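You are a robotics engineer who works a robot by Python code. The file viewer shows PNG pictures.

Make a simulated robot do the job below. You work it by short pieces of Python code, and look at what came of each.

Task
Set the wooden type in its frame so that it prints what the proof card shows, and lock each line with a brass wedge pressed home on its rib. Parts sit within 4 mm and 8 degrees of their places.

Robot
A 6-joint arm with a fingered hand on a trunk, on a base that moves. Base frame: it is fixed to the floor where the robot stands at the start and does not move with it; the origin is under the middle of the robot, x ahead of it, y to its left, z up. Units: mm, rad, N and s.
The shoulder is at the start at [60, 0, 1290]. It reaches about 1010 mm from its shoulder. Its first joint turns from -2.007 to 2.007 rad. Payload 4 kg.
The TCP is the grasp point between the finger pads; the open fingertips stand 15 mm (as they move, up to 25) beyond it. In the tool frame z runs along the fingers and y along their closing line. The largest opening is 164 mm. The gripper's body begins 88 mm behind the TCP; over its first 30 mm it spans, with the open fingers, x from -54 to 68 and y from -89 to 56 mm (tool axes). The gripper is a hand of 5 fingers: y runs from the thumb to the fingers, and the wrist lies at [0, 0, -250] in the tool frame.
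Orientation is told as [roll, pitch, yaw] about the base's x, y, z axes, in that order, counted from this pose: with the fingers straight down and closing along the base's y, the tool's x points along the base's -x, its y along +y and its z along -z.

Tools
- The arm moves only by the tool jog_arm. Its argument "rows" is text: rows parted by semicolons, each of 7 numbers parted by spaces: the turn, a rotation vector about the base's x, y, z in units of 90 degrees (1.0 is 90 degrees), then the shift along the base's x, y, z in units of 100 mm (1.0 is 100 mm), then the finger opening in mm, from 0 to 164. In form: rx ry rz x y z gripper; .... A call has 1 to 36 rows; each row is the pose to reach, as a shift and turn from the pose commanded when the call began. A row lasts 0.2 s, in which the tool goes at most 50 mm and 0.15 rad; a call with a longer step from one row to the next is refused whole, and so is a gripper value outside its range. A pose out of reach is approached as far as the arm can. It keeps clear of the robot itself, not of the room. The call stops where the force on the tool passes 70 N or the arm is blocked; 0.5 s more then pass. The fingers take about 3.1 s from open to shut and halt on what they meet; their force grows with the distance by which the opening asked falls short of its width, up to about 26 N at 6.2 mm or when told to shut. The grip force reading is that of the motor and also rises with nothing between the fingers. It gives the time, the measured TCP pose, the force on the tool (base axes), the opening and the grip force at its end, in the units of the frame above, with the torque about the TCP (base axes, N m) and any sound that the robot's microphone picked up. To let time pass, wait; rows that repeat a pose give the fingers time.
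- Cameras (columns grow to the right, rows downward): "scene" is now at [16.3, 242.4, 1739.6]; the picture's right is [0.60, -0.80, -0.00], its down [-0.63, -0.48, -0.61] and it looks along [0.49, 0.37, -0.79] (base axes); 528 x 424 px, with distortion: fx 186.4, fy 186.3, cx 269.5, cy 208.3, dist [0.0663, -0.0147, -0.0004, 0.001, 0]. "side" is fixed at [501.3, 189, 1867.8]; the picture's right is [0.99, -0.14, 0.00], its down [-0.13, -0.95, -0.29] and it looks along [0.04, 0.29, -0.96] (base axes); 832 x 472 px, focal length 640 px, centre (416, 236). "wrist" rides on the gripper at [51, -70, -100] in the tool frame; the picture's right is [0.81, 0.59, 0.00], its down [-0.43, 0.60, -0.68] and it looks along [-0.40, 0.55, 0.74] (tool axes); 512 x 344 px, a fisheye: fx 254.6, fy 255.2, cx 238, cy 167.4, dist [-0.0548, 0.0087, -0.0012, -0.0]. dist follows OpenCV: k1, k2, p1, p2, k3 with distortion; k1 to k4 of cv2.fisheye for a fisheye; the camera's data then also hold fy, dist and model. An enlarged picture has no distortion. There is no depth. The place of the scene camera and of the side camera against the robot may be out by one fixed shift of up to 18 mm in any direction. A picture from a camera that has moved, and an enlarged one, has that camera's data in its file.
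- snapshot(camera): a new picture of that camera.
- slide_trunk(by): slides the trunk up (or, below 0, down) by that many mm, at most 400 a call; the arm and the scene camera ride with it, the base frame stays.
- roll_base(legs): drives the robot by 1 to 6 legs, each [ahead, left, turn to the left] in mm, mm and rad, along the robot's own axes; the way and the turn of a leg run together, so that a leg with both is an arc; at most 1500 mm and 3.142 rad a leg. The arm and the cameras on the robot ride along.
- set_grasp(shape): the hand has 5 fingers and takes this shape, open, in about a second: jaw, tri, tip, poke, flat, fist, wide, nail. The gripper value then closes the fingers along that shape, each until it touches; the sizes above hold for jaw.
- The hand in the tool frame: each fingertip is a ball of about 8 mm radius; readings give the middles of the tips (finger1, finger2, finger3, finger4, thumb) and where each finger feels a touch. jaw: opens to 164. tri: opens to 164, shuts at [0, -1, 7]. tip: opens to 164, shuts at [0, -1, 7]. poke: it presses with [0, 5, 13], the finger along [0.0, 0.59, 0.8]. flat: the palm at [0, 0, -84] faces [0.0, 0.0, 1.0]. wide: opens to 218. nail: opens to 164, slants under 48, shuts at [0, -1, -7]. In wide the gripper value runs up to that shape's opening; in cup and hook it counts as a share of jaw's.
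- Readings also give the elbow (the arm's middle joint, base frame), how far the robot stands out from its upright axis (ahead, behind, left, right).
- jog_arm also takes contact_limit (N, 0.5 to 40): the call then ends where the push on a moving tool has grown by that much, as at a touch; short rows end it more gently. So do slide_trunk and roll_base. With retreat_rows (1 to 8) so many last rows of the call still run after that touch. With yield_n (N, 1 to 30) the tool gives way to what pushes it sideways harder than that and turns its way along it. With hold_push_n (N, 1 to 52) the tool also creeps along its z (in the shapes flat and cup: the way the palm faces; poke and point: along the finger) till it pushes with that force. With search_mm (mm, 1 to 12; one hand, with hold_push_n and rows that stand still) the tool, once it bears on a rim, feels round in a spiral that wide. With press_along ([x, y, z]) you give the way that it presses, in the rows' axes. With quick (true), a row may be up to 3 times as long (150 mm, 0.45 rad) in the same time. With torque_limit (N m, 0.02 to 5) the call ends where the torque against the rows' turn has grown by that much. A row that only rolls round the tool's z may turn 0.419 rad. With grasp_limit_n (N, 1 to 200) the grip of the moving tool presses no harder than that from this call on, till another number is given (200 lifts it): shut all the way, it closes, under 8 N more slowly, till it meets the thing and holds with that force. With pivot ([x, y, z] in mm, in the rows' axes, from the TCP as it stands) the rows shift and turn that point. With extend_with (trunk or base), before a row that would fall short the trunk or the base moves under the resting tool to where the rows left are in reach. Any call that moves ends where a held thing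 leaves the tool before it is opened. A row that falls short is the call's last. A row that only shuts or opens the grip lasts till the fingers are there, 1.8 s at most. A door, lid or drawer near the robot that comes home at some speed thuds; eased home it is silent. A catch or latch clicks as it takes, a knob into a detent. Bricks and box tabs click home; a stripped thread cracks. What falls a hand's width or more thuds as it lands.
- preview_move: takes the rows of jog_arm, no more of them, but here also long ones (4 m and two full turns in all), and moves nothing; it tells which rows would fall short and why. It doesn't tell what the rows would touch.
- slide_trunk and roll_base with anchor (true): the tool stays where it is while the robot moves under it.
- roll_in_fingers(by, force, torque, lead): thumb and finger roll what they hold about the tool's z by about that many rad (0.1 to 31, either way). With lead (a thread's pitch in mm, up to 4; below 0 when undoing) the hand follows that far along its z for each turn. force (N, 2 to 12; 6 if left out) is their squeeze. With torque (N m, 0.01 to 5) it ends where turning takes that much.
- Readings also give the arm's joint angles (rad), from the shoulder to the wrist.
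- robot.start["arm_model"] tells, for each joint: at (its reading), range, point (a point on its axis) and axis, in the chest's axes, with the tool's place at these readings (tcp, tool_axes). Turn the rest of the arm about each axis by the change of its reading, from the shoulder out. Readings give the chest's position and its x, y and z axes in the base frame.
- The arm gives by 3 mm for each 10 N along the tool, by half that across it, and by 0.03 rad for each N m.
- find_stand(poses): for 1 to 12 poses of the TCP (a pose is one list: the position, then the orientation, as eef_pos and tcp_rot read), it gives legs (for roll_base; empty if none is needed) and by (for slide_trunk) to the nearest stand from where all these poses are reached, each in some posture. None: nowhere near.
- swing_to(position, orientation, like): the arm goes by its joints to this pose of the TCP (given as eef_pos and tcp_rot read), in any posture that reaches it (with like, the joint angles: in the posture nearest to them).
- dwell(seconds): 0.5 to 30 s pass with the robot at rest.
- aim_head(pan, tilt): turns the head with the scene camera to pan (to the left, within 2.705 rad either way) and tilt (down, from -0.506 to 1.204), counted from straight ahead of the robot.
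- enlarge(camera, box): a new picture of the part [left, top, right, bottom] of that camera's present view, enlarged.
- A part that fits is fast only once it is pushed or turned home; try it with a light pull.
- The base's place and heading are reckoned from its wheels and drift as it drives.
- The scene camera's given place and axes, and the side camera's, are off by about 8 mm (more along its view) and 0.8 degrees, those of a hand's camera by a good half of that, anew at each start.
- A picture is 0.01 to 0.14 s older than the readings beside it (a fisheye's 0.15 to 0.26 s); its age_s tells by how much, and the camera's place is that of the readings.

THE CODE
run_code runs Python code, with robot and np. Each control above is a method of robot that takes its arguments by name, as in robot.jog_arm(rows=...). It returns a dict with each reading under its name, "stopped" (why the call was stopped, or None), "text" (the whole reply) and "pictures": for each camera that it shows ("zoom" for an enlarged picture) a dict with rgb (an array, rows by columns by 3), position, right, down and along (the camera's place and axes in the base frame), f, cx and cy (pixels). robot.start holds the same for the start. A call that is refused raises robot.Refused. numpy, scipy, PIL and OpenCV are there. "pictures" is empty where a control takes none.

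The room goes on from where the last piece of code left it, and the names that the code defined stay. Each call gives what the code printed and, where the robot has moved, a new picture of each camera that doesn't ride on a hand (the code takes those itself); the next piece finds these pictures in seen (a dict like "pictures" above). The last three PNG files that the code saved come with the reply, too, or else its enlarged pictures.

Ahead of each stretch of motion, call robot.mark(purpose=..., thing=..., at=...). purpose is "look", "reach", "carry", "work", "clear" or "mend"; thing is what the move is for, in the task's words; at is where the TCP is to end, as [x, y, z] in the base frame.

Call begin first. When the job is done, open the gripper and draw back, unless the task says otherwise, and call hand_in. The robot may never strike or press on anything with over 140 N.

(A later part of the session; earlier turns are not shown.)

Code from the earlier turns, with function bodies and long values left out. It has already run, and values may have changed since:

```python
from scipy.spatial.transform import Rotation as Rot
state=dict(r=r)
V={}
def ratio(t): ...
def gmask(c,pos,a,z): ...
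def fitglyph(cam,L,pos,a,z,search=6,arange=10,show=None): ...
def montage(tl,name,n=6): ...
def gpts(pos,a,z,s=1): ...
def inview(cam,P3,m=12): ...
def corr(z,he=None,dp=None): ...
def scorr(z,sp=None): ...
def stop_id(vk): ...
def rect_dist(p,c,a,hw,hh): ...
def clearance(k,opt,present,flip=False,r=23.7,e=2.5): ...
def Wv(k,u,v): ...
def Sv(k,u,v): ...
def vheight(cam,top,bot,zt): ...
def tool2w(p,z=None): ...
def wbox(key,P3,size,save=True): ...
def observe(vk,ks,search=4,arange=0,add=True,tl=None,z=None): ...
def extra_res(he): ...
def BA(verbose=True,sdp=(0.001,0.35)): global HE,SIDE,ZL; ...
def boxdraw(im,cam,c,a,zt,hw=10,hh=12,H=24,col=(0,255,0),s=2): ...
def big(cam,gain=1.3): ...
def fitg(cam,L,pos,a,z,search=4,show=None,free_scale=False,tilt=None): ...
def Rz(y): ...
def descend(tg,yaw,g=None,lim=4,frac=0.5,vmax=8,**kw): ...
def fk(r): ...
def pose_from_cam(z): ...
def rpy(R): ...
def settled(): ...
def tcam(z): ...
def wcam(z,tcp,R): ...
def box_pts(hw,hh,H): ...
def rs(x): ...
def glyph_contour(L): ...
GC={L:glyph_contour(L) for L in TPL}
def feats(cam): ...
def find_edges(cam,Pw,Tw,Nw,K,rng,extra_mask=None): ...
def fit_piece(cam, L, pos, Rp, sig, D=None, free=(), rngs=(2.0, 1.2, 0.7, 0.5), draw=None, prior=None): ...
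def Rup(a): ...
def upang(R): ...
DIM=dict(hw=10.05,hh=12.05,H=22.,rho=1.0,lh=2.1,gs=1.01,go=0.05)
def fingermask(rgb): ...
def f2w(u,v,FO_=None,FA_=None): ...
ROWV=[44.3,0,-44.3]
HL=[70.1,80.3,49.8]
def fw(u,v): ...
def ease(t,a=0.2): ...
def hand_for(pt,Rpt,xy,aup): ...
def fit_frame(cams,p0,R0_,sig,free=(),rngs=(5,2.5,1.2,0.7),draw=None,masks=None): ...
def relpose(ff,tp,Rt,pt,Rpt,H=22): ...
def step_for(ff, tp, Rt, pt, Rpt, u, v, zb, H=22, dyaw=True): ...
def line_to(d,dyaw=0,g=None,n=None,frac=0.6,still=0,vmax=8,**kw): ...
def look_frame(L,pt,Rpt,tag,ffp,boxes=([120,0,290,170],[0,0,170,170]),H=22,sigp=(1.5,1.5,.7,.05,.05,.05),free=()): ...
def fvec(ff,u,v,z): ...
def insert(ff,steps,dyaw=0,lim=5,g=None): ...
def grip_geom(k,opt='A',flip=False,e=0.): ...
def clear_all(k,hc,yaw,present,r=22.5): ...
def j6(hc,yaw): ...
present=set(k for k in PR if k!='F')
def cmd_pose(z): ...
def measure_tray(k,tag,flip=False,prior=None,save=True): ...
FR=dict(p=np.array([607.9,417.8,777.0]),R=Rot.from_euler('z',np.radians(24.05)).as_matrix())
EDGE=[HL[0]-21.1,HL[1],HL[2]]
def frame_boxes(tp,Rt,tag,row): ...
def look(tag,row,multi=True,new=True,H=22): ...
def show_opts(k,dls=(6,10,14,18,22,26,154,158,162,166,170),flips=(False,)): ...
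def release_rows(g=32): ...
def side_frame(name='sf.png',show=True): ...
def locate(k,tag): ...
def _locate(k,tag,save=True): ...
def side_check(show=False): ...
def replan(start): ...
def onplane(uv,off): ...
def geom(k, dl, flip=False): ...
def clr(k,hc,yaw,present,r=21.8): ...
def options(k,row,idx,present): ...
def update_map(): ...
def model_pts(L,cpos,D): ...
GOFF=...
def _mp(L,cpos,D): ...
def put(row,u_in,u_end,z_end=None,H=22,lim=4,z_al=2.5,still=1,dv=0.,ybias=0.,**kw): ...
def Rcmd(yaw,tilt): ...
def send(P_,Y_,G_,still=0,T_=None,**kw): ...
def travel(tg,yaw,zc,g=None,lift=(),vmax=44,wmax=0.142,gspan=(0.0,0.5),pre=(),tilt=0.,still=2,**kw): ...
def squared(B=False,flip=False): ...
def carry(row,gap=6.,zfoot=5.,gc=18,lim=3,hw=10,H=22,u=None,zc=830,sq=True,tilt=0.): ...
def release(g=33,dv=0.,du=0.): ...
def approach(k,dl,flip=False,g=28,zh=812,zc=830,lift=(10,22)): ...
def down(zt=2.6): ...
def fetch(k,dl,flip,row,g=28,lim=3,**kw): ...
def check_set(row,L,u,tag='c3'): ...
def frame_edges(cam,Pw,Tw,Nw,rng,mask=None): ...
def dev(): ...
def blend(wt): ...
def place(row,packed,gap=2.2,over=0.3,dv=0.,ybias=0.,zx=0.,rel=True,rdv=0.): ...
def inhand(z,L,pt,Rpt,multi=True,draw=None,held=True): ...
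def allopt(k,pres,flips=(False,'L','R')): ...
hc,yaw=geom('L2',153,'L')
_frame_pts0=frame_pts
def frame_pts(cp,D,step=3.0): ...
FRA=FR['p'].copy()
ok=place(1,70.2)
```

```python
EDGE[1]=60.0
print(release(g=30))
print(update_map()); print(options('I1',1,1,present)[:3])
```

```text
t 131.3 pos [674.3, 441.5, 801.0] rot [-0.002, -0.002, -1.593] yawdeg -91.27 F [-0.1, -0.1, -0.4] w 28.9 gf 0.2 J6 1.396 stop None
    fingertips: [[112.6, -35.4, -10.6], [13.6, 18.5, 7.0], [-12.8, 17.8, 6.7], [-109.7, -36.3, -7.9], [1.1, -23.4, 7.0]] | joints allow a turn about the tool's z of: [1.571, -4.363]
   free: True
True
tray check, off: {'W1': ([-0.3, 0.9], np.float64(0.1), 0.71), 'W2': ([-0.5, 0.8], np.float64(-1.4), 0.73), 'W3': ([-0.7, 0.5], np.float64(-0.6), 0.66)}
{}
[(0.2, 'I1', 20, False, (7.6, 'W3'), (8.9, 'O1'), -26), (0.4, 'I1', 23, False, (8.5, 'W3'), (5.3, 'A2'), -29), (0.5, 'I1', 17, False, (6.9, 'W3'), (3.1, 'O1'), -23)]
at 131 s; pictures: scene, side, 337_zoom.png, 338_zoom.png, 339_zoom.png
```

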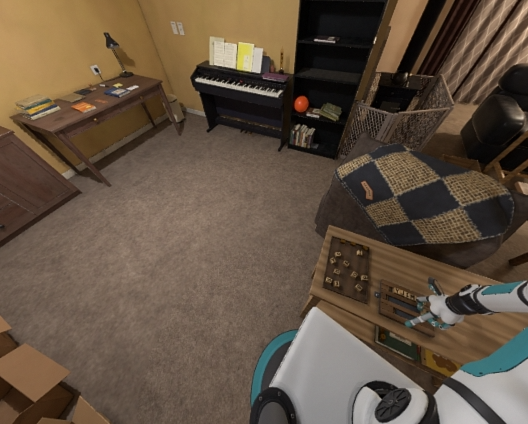

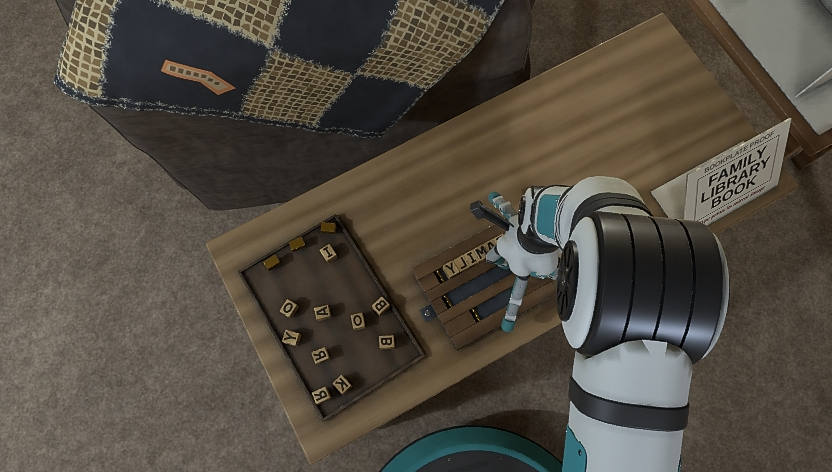

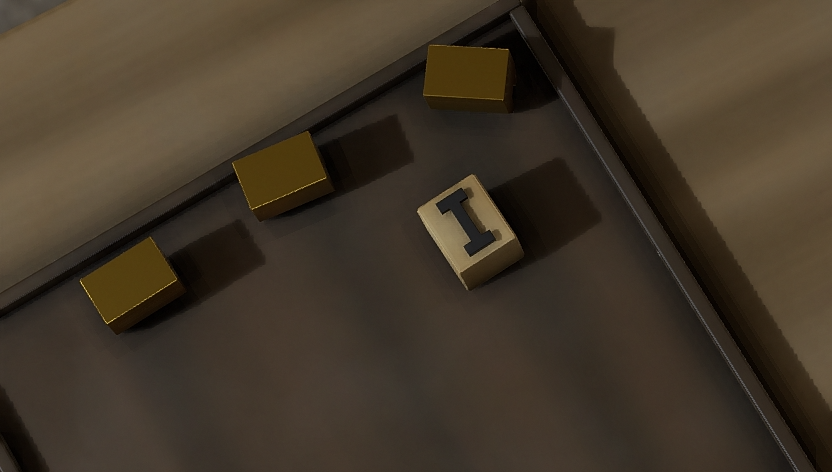

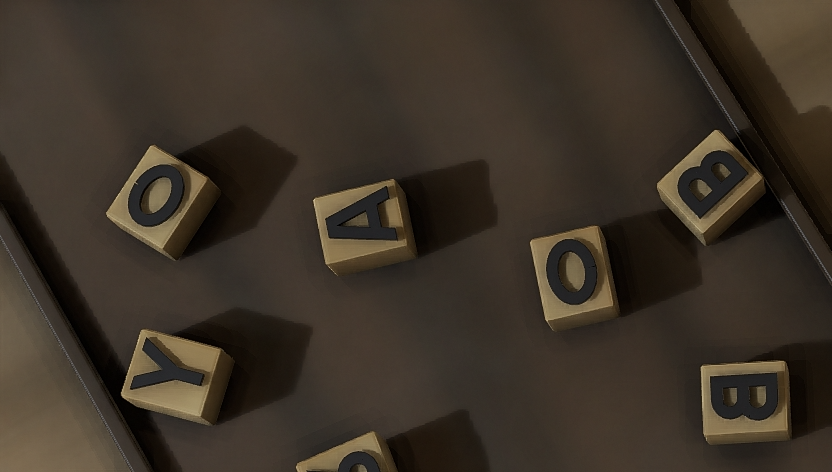

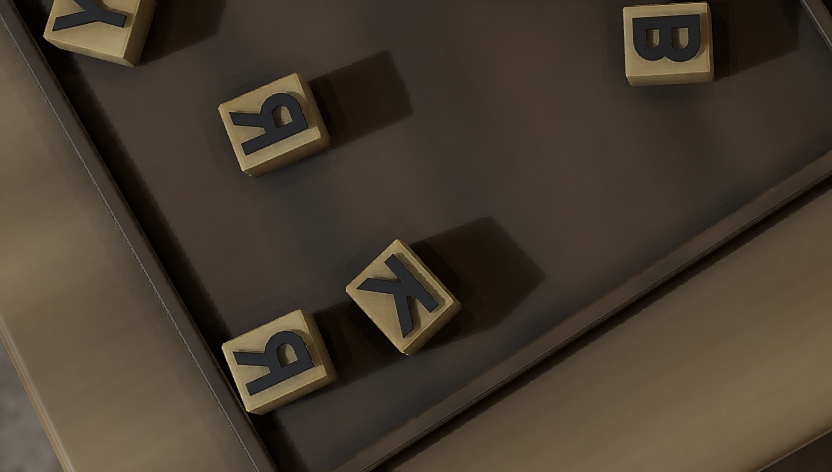

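```python
ok=fetch('I1',20,False,1,gap=5.); print(ok, dev())
```

```text
rows 23 turn 141 J6 -0.47
t 137.1 pos [337.8, 486.0, 812.6] rot [-0.001, 0.0, 0.872] yawdeg 49.96 F [-0.1, -0.2, -0.1] w 27.0 gf 0.1 J6 -0.464 stop None
    mean force: [0.36, 0.09, 0.09] | fingertips: [[113.3, -36.7, -10.3], [13.1, 16.9, 7.3], [-12.8, 17.5, 6.7], [-111.4, -35.5, -8.9], [-1.0, -21.8, 6.7]] | joints allow a turn about the tool's z of: [3.491, -2.443]
     I1 [ 1.9   1.01 -1.58] da -0.1 0.55
   map [346.19 491.92 785.21] own [346.21 491.88 785.21]
   offset [ 1.99  0.32 -0.59]
t 138.5 pos [338.6, 488.8, 787.9] rot [-0.001, 0.0, 0.872] yawdeg 49.96 F [-1.4, 0.3, 0.0] w 27.0 gf 0.0 J6 -0.469 stop None
    fingertips: [[113.3, -36.7, -10.3], [13.1, 16.9, 7.3], [-12.8, 17.5, 6.7], [-111.4, -35.5, -8.9], [-1.0, -21.8, 6.7]] | joints allow a turn about the tool's z of: [3.491, -2.443]
   I1 at [345.91 491.1  783.75] d [-0.29 -0.79] da -0.0 (45, 56, 83, 156)
   in tool [-4.53 -2.02  4.06]
rows 15 turn -7 J6 -0.9
t 143.0 pos [645.3, 433.1, 807.2] rot [0.0, 0.0, 0.755] yawdeg 43.26 F [0.5, -0.2, 0.1] w 23.4 gf 3.1 J6 -0.897 stop None
    mean force: [0.27, 0.09, -0.39] | fingertips: [[101.9, -32.8, -1.8], [9.4, 14.5, 5.7], [-10.3, 15.4, 6.6], [-100.9, -33.4, -1.5], [-0.3, -18.5, 6.1]] | touch: [-, -, [-9.2, 10.4, 7.6], -, [-2.7, -12.8, 6.4]] | joints allow a turn about the tool's z of: [3.84, -2.094]
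   frame [610.59 419.32 778.76] 24.25 152 20 sd [0.08 0.12 0.19]
   in hand [-3.44 -0.63  1.64] (52, 57, 65, 156) | top [43.44 -0.68 26.46] foot [43.6  -0.88  4.46] yaw -0.31 tilt [-0.42  0.54]
   touch [[1.8, 12.3, -6.0], [3.3, -11.7, -4.8]]
True [-0.7   0.64  0.69]
at 143 s; pictures: scene, side, sf.png, fit_c1.png
```

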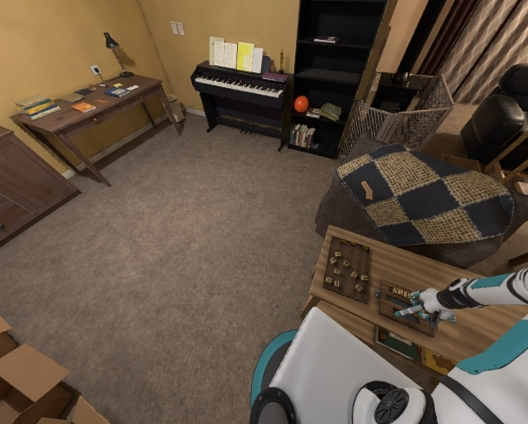

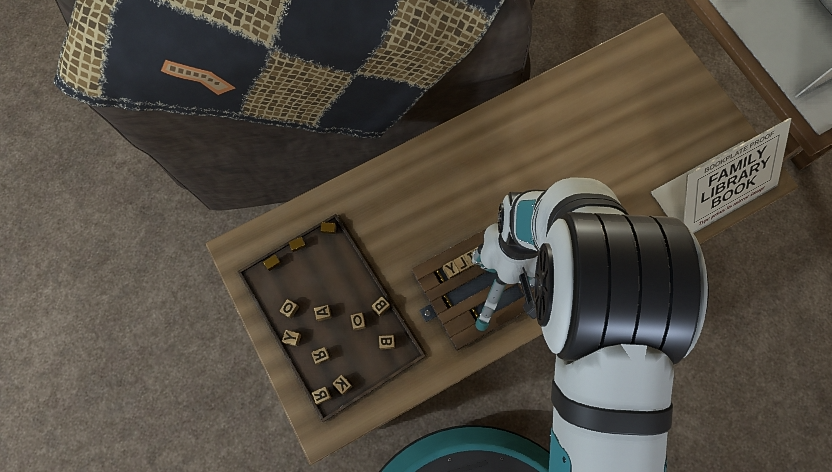

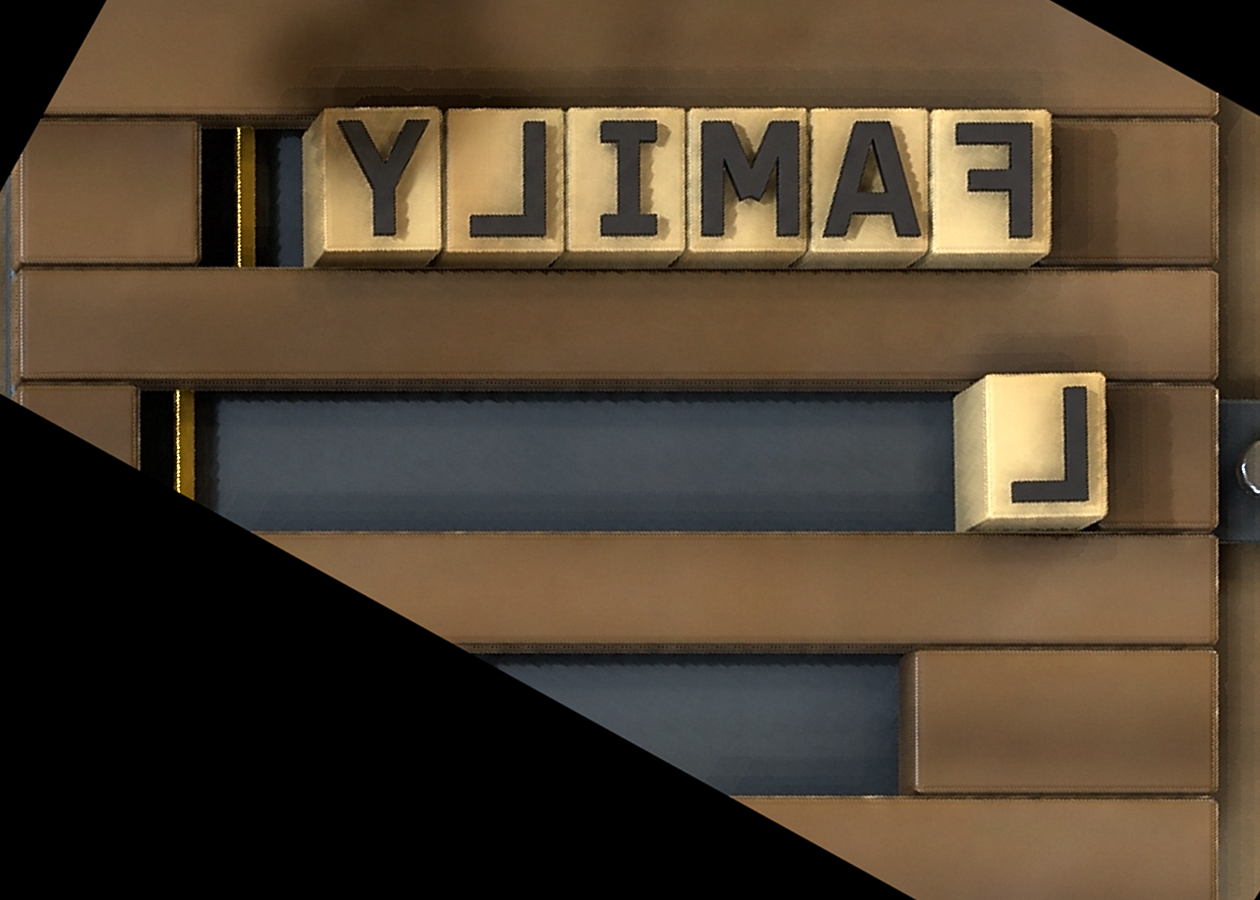

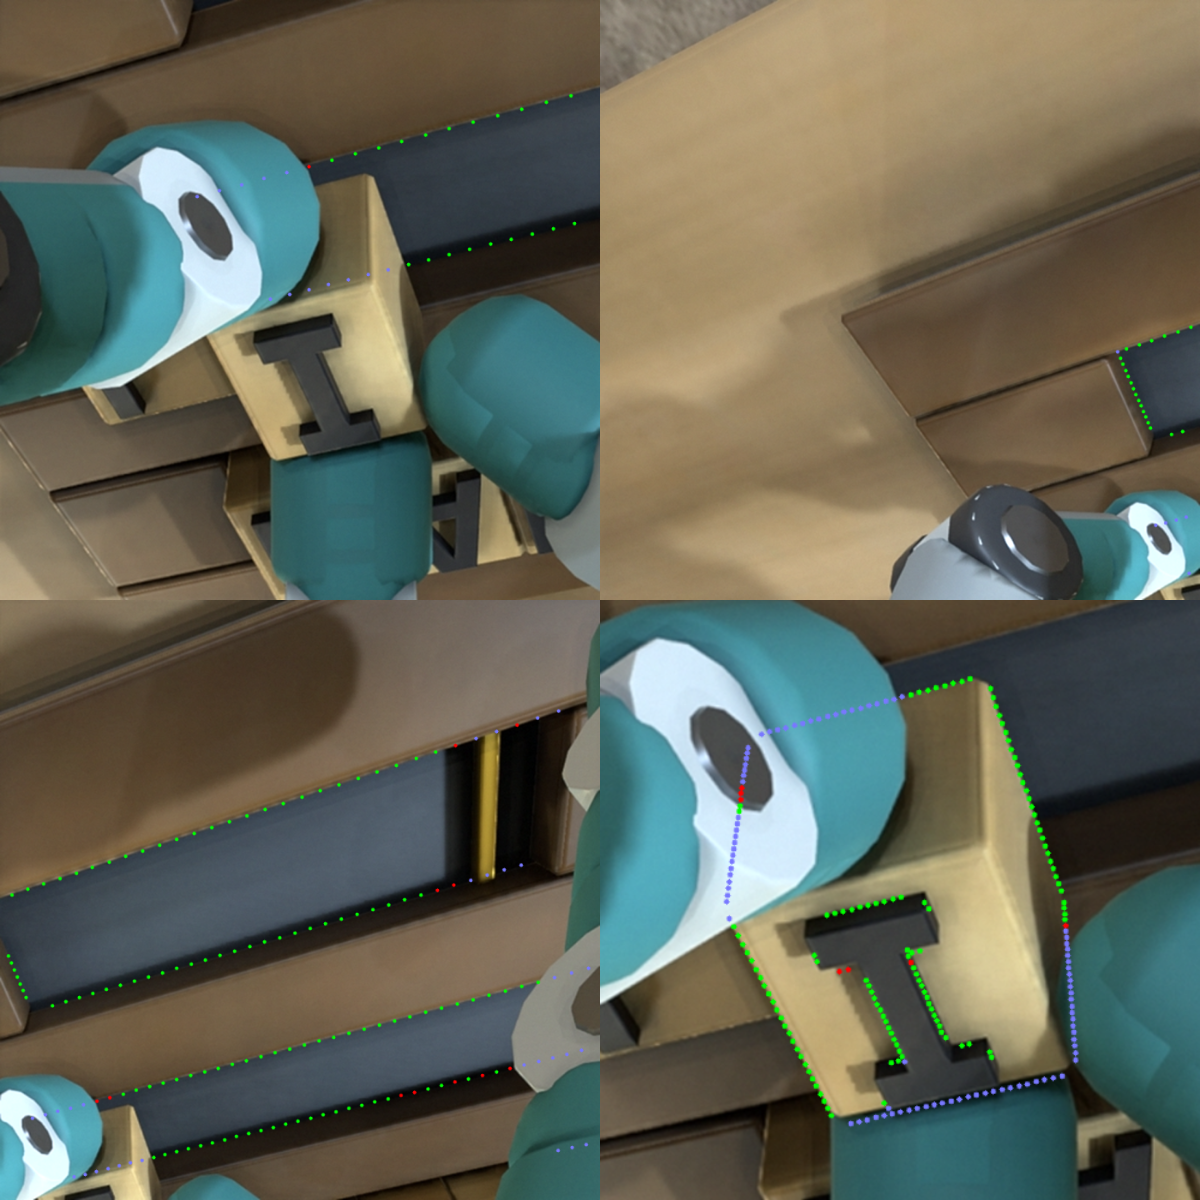

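```python
ok=place(1,50.05,rdv=-1.0); print(ok,EDGE,FR['p'])
```

```text
deviation [-0.7   0.64  0.69]
t 145.0 pos [652.0, 436.4, 797.5] rot [0.0, 0.0, 0.753] yawdeg 43.14 F [-0.2, -0.5, 0.0] w 23.4 gf 3.0 J6 -0.909 stop None
    fingertips: [[101.9, -32.8, -1.8], [9.4, 14.5, 5.7], [-10.3, 15.4, 6.6], [-100.9, -33.4, -1.5], [-0.3, -18.5, 6.1]] | touch: [-, -, [-9.1, 10.0, 7.2], -, [-1.7, -12.8, 5.5]] | joints allow a turn about the tool's z of: [3.84, -2.094]
   force in frame axes [-0.39 -0.37  0.  ] torque [0.03, 0.0, 0.03]
   frame [612.54 419.27 777.75] 24.13 143 25 sd [0.07 0.12 0.19]
   in hand [-3.33 -0.49  1.3 ] (45, 56, 64, 156) | top [48.85  0.84 17.03] foot [49.09  0.7  -4.97] yaw -0.45 tilt [-0.63  0.38]
   touch [[1.9, 11.8, -5.9], [2.5, -12.2, -4.2]]
   deviation [ 1.06 -0.21 -0.32]
   in channel: True
t 146.9 pos [651.1, 435.8, 801.8] rot [0.0, 0.0, 0.753] yawdeg 43.14 F [0.4, -0.5, 1.0] w 32.0 gf 0.0 J6 -0.909 stop None
    fingertips: [[108.8, -34.4, -6.9], [15.1, 18.8, 6.0], [-14.3, 20.3, 7.5], [-109.5, -36.4, -8.5], [0.8, -23.6, 6.8]] | joints allow a turn about the tool's z of: [3.84, -2.094]
   free: True
True [np.float64(-50.52612926379536), np.float64(38.745963639935766), 49.8] [611.85 419.11 777.96]
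at 147 s; pictures: scene, side, fit_c2.png
```

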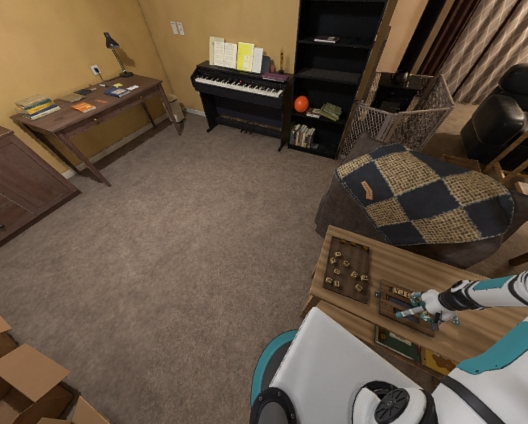

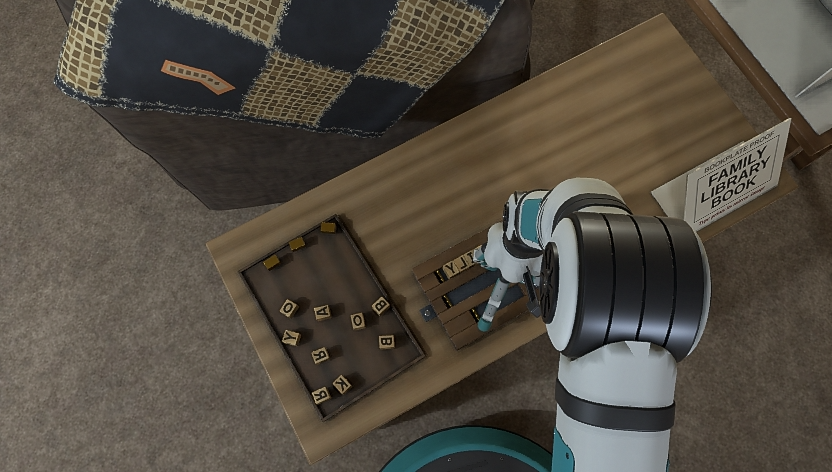

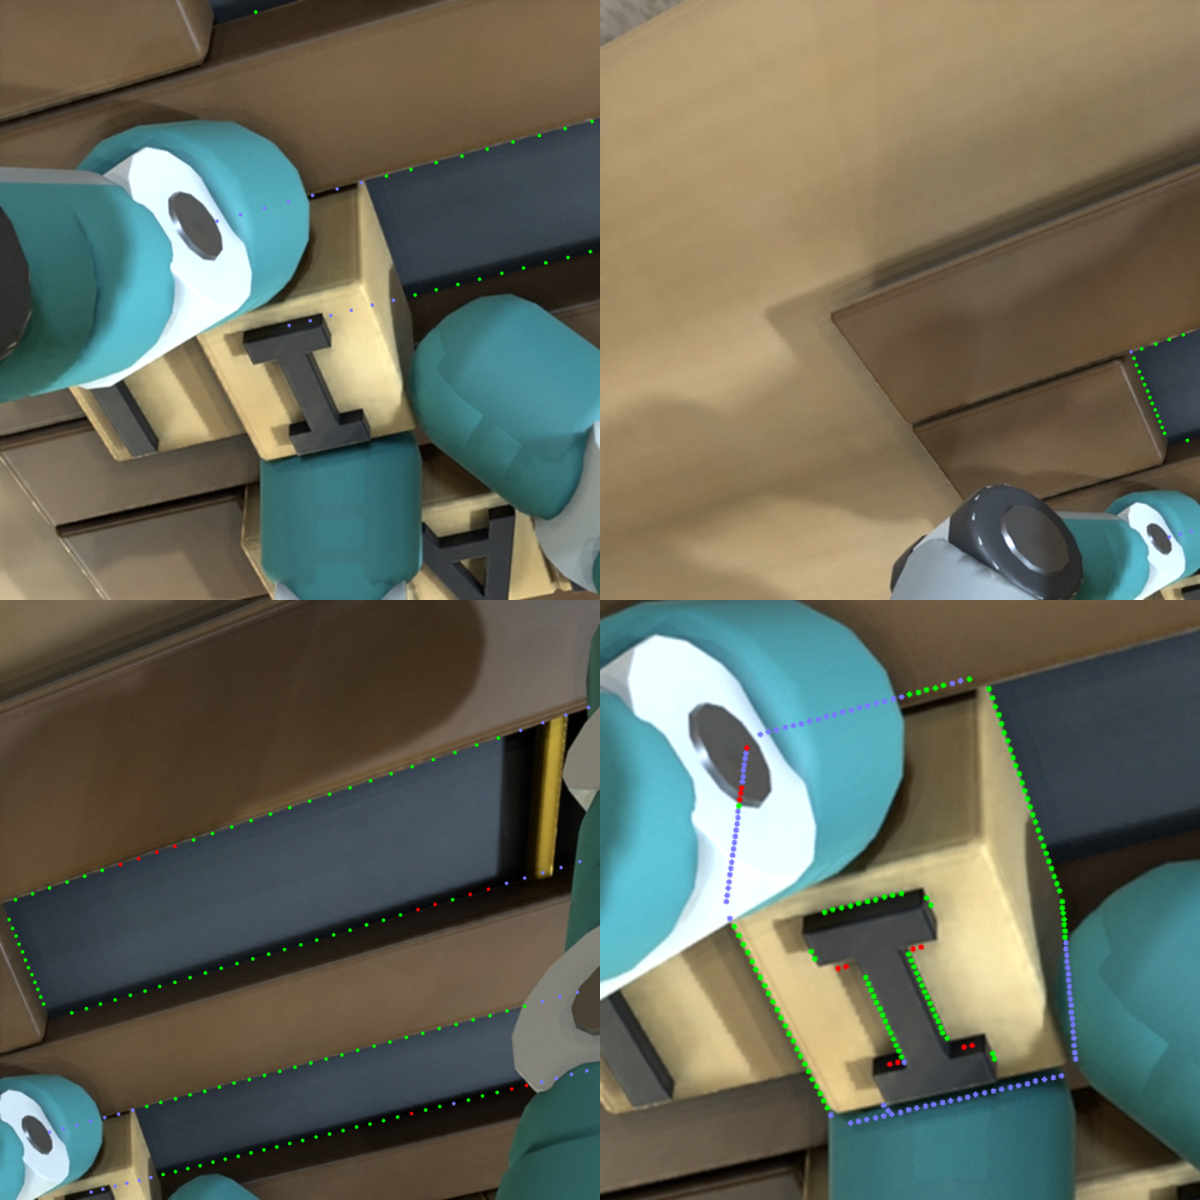

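```python
print(update_map()); op=options('B2',1,2,present); print(op[:2]); print(options('B1',1,2,present)[:2])
ok=fetch('B2',20,False,1,gap=5.); print(ok, dev())
```

```text
tray check, off: {'W1': ([-0.3, 0.9], np.float64(0.1), 0.72), 'W2': ([-0.5, 0.9], np.float64(-1.4), 0.74), 'W3': ([-0.7, 0.5], np.float64(-0.5), 0.65)}
{}
[(0.3, 'B2', 20, False, (19.2, 'O2'), (15.4, 'B1'), -88), (0.6, 'B2', 17, False, (17.8, 'O2'), (16.4, 'B1'), -85)]
[(0.9, 'B1', 20, False, (4.3, 'O2'), (14.4, 'A2'), 49), (1.1, 'B1', 17, False, (3.5, 'O2'), (19.6, 'A2'), 52)]
rows 14 turn 65 J6 -1.55
t 150.9 pos [435.8, 320.3, 812.4] rot [0.001, 0.005, 1.894] yawdeg 108.52 F [0.6, 0.2, -0.9] w 27.8 gf 0.1 J6 -1.552 stop None
    mean force: [0.22, -0.19, -0.09] | fingertips: [[113.6, -36.4, -11.6], [12.7, 17.1, 7.8], [-13.5, 18.1, 5.6], [-110.7, -35.7, -9.2], [-0.4, -22.2, 7.1]] | joints allow a turn about the tool's z of: [4.538, -1.396]
     B2 [-0.61  2.38 -1.71] da 0.0 0.59
     O2 [-0.49  2.45 -0.78] da 0.1 0.74
     K [-0.61  1.99 -0.74] da 0.2 0.56
     R1 [-1.37  2.15 -0.77] da -0.5 0.79
     A2 [-2.18  3.28 -1.1 ] da 0.1 0.83
     R2 [0.46 1.81 0.28] da -0.9 0.34
   map [436.18 329.47 785.6 ] own [436.75 329.27 785.6 ]
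   offset [-0.15  2.15 -0.2 ]
t 152.4 pos [433.2, 323.2, 788.3] rot [0.001, 0.005, 1.894] yawdeg 108.52 F [0.2, -0.3, -0.3] w 27.8 gf 0.0 J6 -1.552 stop None
    fingertips: [[113.6, -36.4, -11.6], [12.7, 17.1, 7.8], [-13.5, 18.1, 5.6], [-110.7, -35.7, -9.2], [-0.4, -22.2, 7.1]] | joints allow a turn about the tool's z of: [4.538, -1.571]
   B2 at [436.57 328.73 785.07] d [ 0.11 -0.64] da -0.0 (97, 104, 83, 156)
   in tool [-4.71 -1.59  3.11]
rows 16 turn -66 J6 -0.87
t 157.2 pos [627.5, 424.7, 805.2] rot [-0.006, -0.004, 0.755] yawdeg 43.26 F [-0.1, 0.5, 0.6] w 18.2 gf 2.6 J6 -0.834 stop None
    mean force: [0.2, 0.19, 0.13] | fingertips: [[106.3, -33.3, -4.9], [8.7, 14.4, 7.3], [-11.9, 16.2, 6.2], [-102.3, -33.0, -1.8], [-0.4, -16.9, 7.4]] | touch: [-, [2.0, 11.0, 6.8], [-10.0, 11.3, 7.5], -, [-1.8, -10.9, 7.8]] | joints allow a turn about the tool's z of: [3.84, -2.094]
   frame [610.88 418.98 779.41] 24.37 158 16 sd [0.12 0.15 0.2 ]
   in hand [-4.12 -0.67  0.5 ] (100, 104, 56, 156) | top [23.11 -0.13 26.86] foot [23.5  -0.36  4.86] yaw -2.84 tilt [-1.04  0.59]
   touch [[-10.1, 8.6, -6.2], [0.9, 13.3, -7.0], [1.6, -10.4, -7.3]]
True [-0.95  0.28  1.45]
at 157 s; pictures: scene, side, sf.png, fit_c1.png
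```

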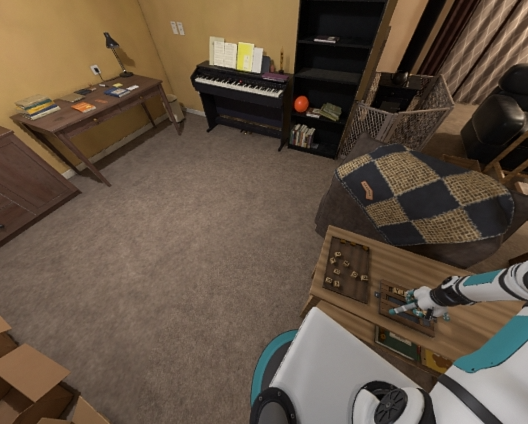

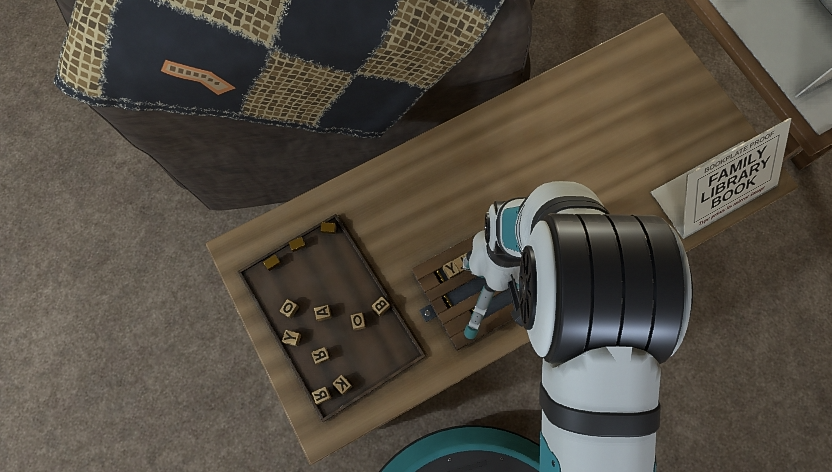

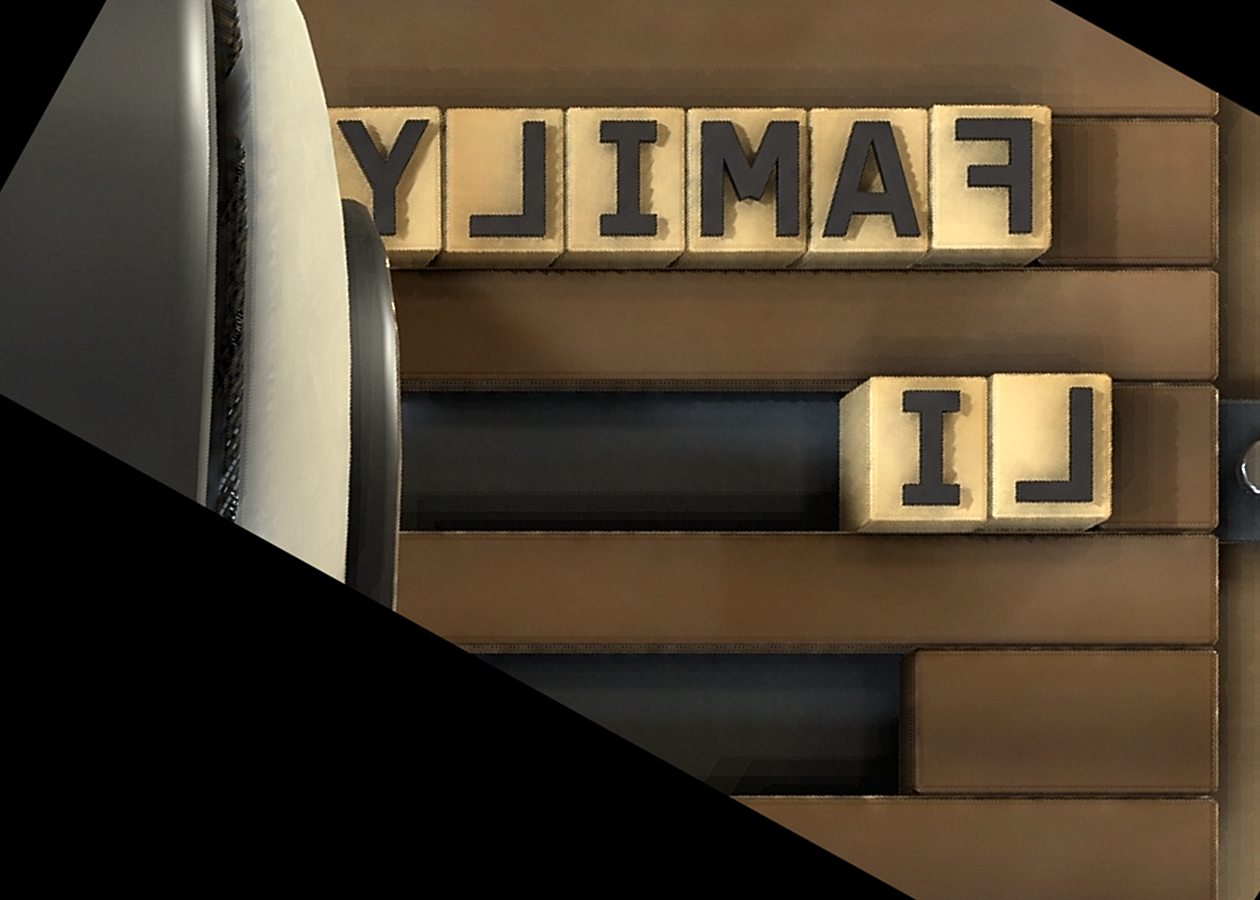

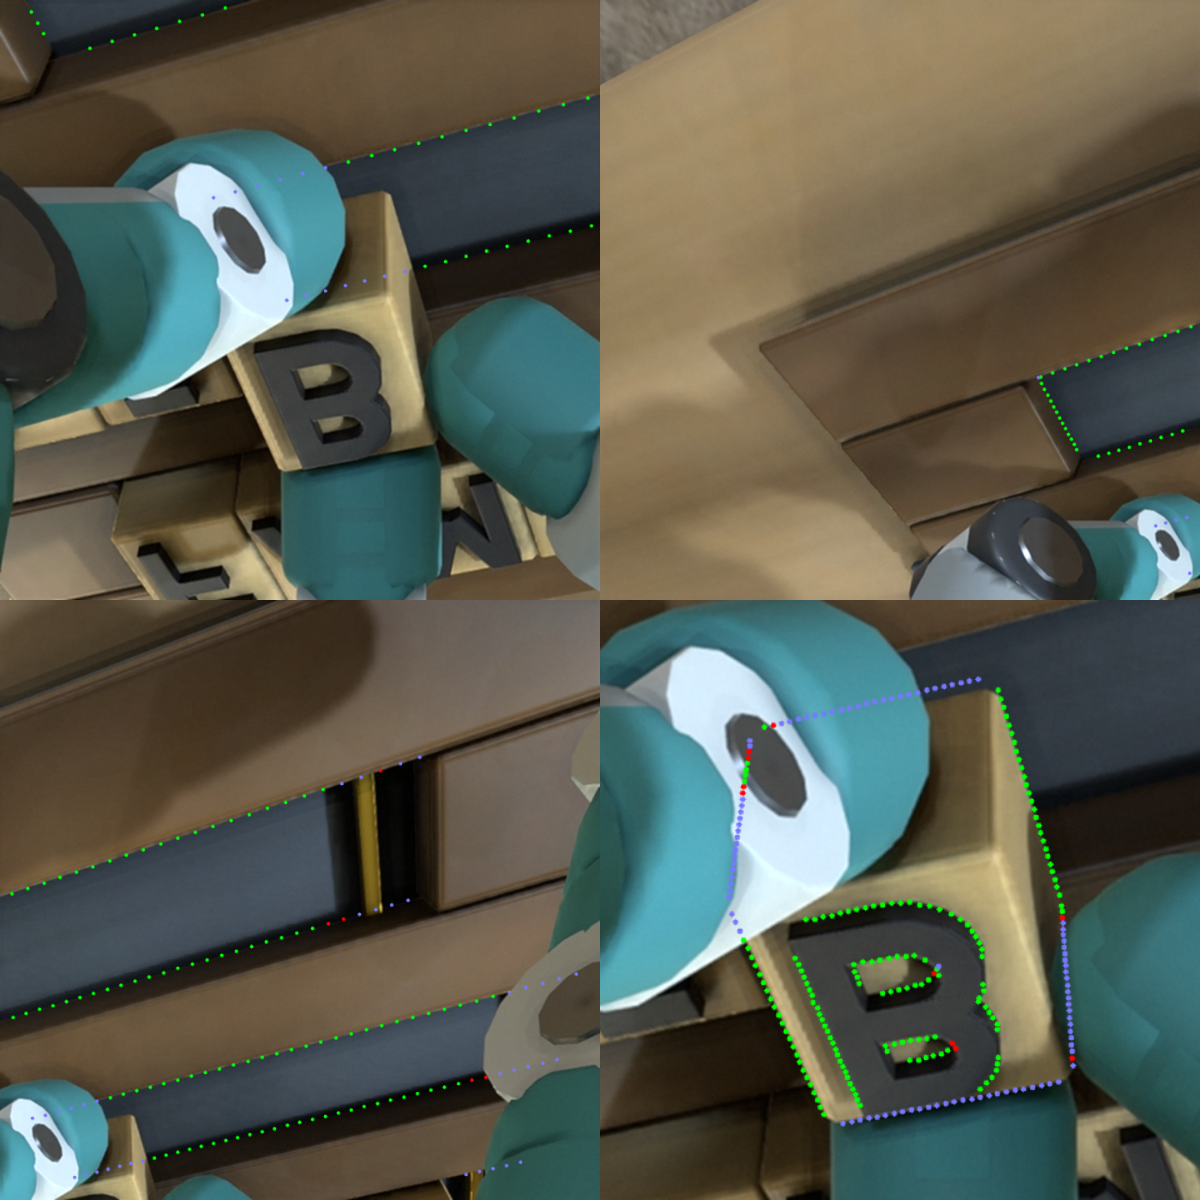

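```python
def inhand(z,L,pt,Rpt,multi=True,draw=None,held=True):
    cam=tcam(z); res=[]; k,dl,flip=state['pick']; B=dl>90; ax=0 if flip in ('L','R') else 1
    pc=np.array([5.5 if B else -5.5,-1.3,7.]); r=state['r']; i3=1 if B else 2; tips=np.array(r['fingertips']); mids=[pc,(tips[i3]+tips[4])/2]
    tc=r.get('touch')
    if tc and tc[i3] is not None and tc[4] is not None: mids.append((np.array(tc[i3])+tc[4])/2)
    pc=np.average(mids,0,[0.5,1,1][:len(mids)])
    def prior(p,R):
        n=R[:,ax]; return np.array([((p-pc)@n)/0.3,(n[2]+0.0)/0.008]) if held else np.zeros(1)
    rz=lambda da:Rot.from_euler('z',da).as_matrix()@Rpt
    starts=[(np.zeros(3),Rpt)]+[(np.zeros(3),rz(da)) for da in (-0.08,0.08)]+[(np.array(off,float),Rpt) for off in ([-0.7,1,1.3],[0,0,-2],[0,0,1.5],[1.5,0,0],[-1.5,0,0],[0,0,-4.5])]+[(np.zeros(3),rz(da)) for da in (-0.16,0.16)]
    for off,Rq in starts:
        t2=[]; f=fit_piece(cam,L,pt+off,Rq,[2.5,2.5,2,.08,.08,.1],free=('gs','lh') if L in GC else (),draw=t2,prior=prior,rngs=(2,1.3,1.0,0.7)); res.append((f['inl'][0]+f['inl'][2],f,t2[0]))
        i=f['inl']
        if (not multi or len(res)>=4) and i[1] and i[0]>0.88*i[1] and i[2]>60: break
    s,f,im=max(res,key=lambda x:x[0])
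    if draw is not None: draw.append(im)
    return f
look('c1',1,new=False); print(dev())
```

```text
frame [610.85 418.95 779.44] 24.38 158 16 sd [0.12 0.15 0.2 ]
   in hand [-4.73  0.04  1.42] (102, 104, 56, 156) | top [23.49  0.73 25.91] foot [23.73  0.54  3.91] yaw -2.91 tilt [-0.61  0.5 ]
   touch [[-10.3, 7.7, -5.3], [0.7, 12.4, -6.1], [1.3, -11.2, -6.4]]
[-0.98  0.27  1.48]
at 157 s; pictures: fit_c1.png
```

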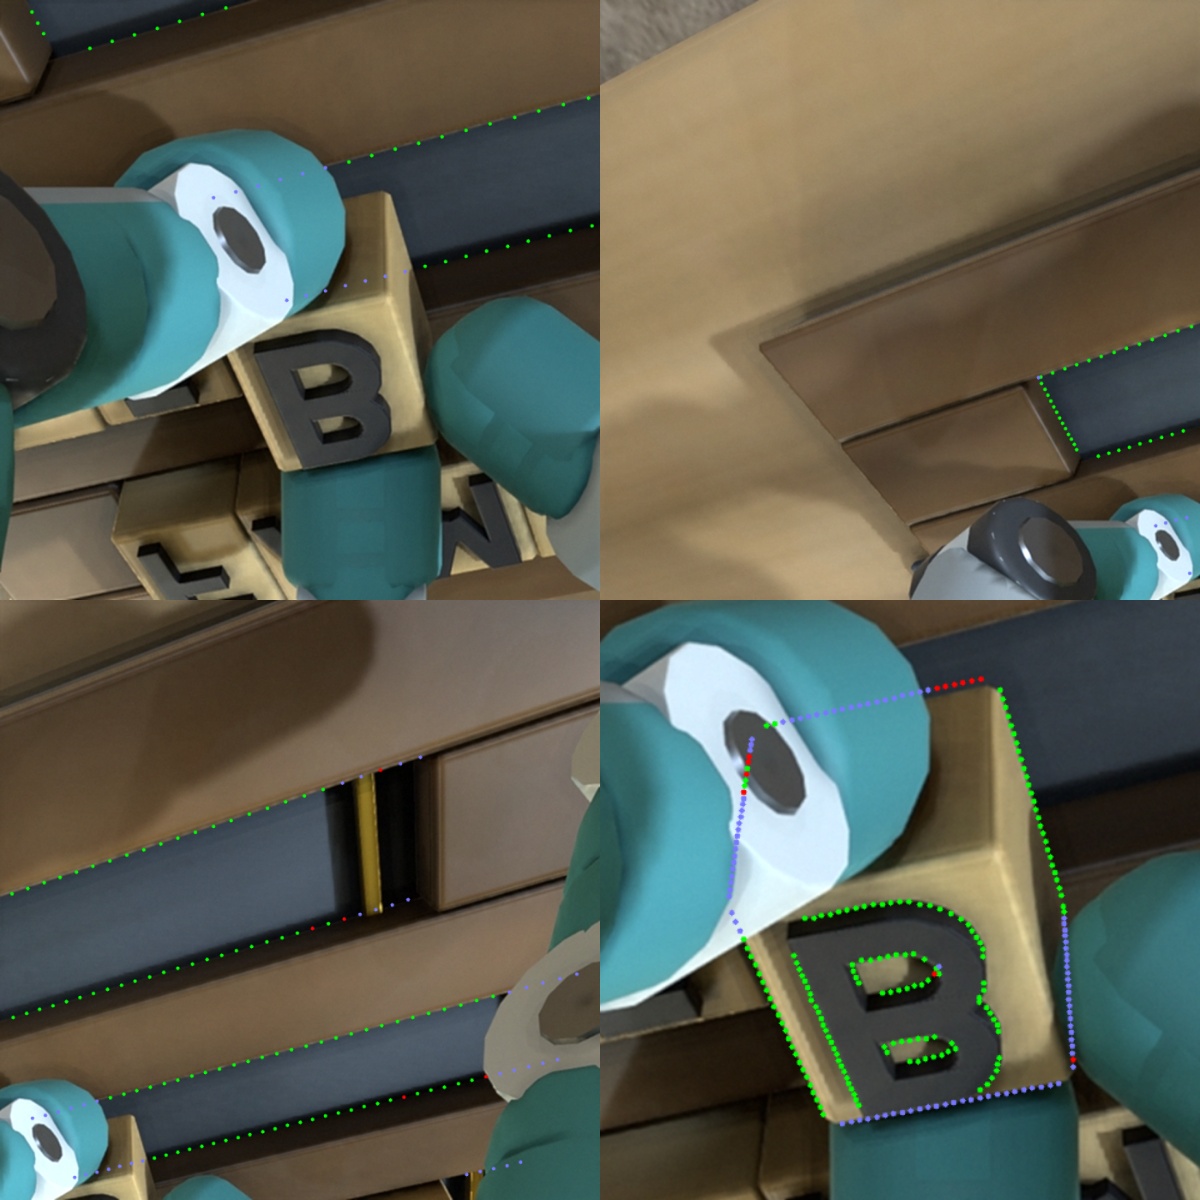

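```python
print(GOFF, DIM)
cam=tcam(V['c1p']); tl=[]
for free,sd in ((('gs','lh'),0.05),(('gs','lh','ox','oy'),0.008)):
  for t0 in (0,-0.03,0.03):
    pc=np.array([-5.9,-0.3,7.])
    pr=lambda p,R: np.array([((p-pc)@R[:,1])/0.3,R[2,1]/sd])
    f=fit_piece(cam,'B',state['pt'],state['Rpt']@Rot.from_euler('x',t0).as_matrix(),[2.5,2.5,2,.08,.08,.1],free=free,draw=tl,prior=pr,rngs=(2,1.3,1.0,0.7))
    top,bot,dy_,Rr=relpose(state['ff'],state['tp'],state['Rt'],f['p'],f['R'],22)
    print(free,t0,f['p'],f['inl'],{k:round(f['D'][k],2) for k in free},top,bot,np.degrees(dy_),np.degrees(Rr[:2,2]))
montage(tl,'t.png',3)
```

```text
{'M': (0, -0.05), 'O': (-0.05, -0.15), 'F': (0.1, -0.25), 'I': (0.12, -0.03), 'L': (0.06, 0.07), 'A': (-0.1, -0.22), 'B': (-0.14, 0.09), 'Y': (-0.18, -0.08), 'K': (-0.45, -0.4), 'R': (-0.36, -0.16)} {'hw': 10.05, 'hh': 12.05, 'H': 22.0, 'rho': 0.75, 'lh': 2.55, 'gs': 1.015, 'go': 0.05}
('gs', 'lh') 0 [-4.72  0.03  1.41] (100, 104, 55, 156) {'gs': np.float64(1.01), 'lh': np.float64(2.2)} [23.49  0.72 25.92] [23.73  0.57  3.92] -2.8880326049073823 [-0.63  0.41]
('gs', 'lh') -0.03 [-4.73  0.04  1.43] (101, 104, 56, 156) {'gs': np.float64(1.01), 'lh': np.float64(2.19)} [23.49  0.73 25.9 ] [23.73  0.53  3.91] -2.9166805019726696 [-0.62  0.53]
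('gs', 'lh') 0.03 [-4.73  0.03  1.42] (100, 104, 55, 156) {'gs': np.float64(1.01), 'lh': np.float64(2.2)} [23.49  0.72 25.91] [23.73  0.57  3.91] -2.883357330733404 [-0.62  0.4 ]
Traceback (most recent call last):
  File "code91", line 7, in <module>
    f=fit_piece(cam,'B',state['pt'],state['Rpt']@Rot.from_euler('x',t0).as_matrix(),[2.5,2.5,2,.08,.08,.1],free=free,draw=tl,prior=pr,rngs=(2,1.3,1.0,0.7))
  File "code24", line 73, in fit_piece
    p,R,Dd=un(x); cp=(cam['position']-p)@R; Pm,Tm,Nm,K=model_pts(L,cp,Dd)
           ~~^^^
  File "code24", line 70, in un
    for i,k in enumerate(free): Dd[k]=D0[k]+x[6+i]
                                      ~~^^^
KeyError: 'ox'
at 157 s; pictures: none, as the robot has not moved
```

```python
ok=place(1,29.9,rdv=-0.6,dv=-0.2); print(ok,EDGE,FR['p'])
```

```text
deviation [-0.98  0.27  1.48]
t 159.2 pos [632.8, 427.3, 797.2] rot [0.001, -0.003, 0.798] yawdeg 45.72 F [-0.1, -0.3, 0.5] w 19.5 gf 3.1 J6 -0.913 stop None
    fingertips: [[103.5, -33.9, -2.7], [9.6, 12.7, 6.7], [-11.9, 16.2, 6.2], [-101.4, -32.5, -2.2], [-0.4, -16.9, 7.4]] | touch: [-, [2.1, 11.1, 6.5], [-10.0, 11.2, 7.2], -, [-1.3, -12.0, 7.4]] | joints allow a turn about the tool's z of: [3.84, -2.094]
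   force in frame axes [-0.21 -0.23  0.5 ] torque [0.01, 0.02, 0.0]
   frame [612.15 419.59 778.14] 24.26 139 16 sd [0.11 0.15 0.2 ]
   in hand [-4.59 -0.08  1.42] (101, 103, 53, 156) | top [29.23 -0.37 16.76] foot [29.13 -0.44 -5.24] yaw 0.9 tilt [0.26 0.19]
   touch [[-10.1, 8.1, -5.1], [1.2, 12.5, -5.8], [1.1, -12.3, -6.0]]
   deviation [0.46 0.32 0.19]
   in channel: True
t 161.1 pos [633.6, 427.6, 800.8] rot [0.001, -0.003, 0.798] yawdeg 45.72 F [-0.5, -0.2, 0.6] w 33.3 gf 0.1 J6 -0.915 stop None
    fingertips: [[113.5, -37.2, -11.2], [14.2, 19.6, 7.3], [-15.7, 21.9, 5.8], [-111.8, -36.0, -10.9], [0.2, -24.1, 7.5]] | touch: [-, -, [-20.7, 31.4, 8.0], -, -] | joints allow a turn about the tool's z of: [3.84, -2.094]
   free: False
False [np.float64(-50.52612926379536), np.float64(19.032858318149565), 49.8] [611.96 419.28 778.02]
at 161 s; pictures: scene, side, fit_c2.png
```

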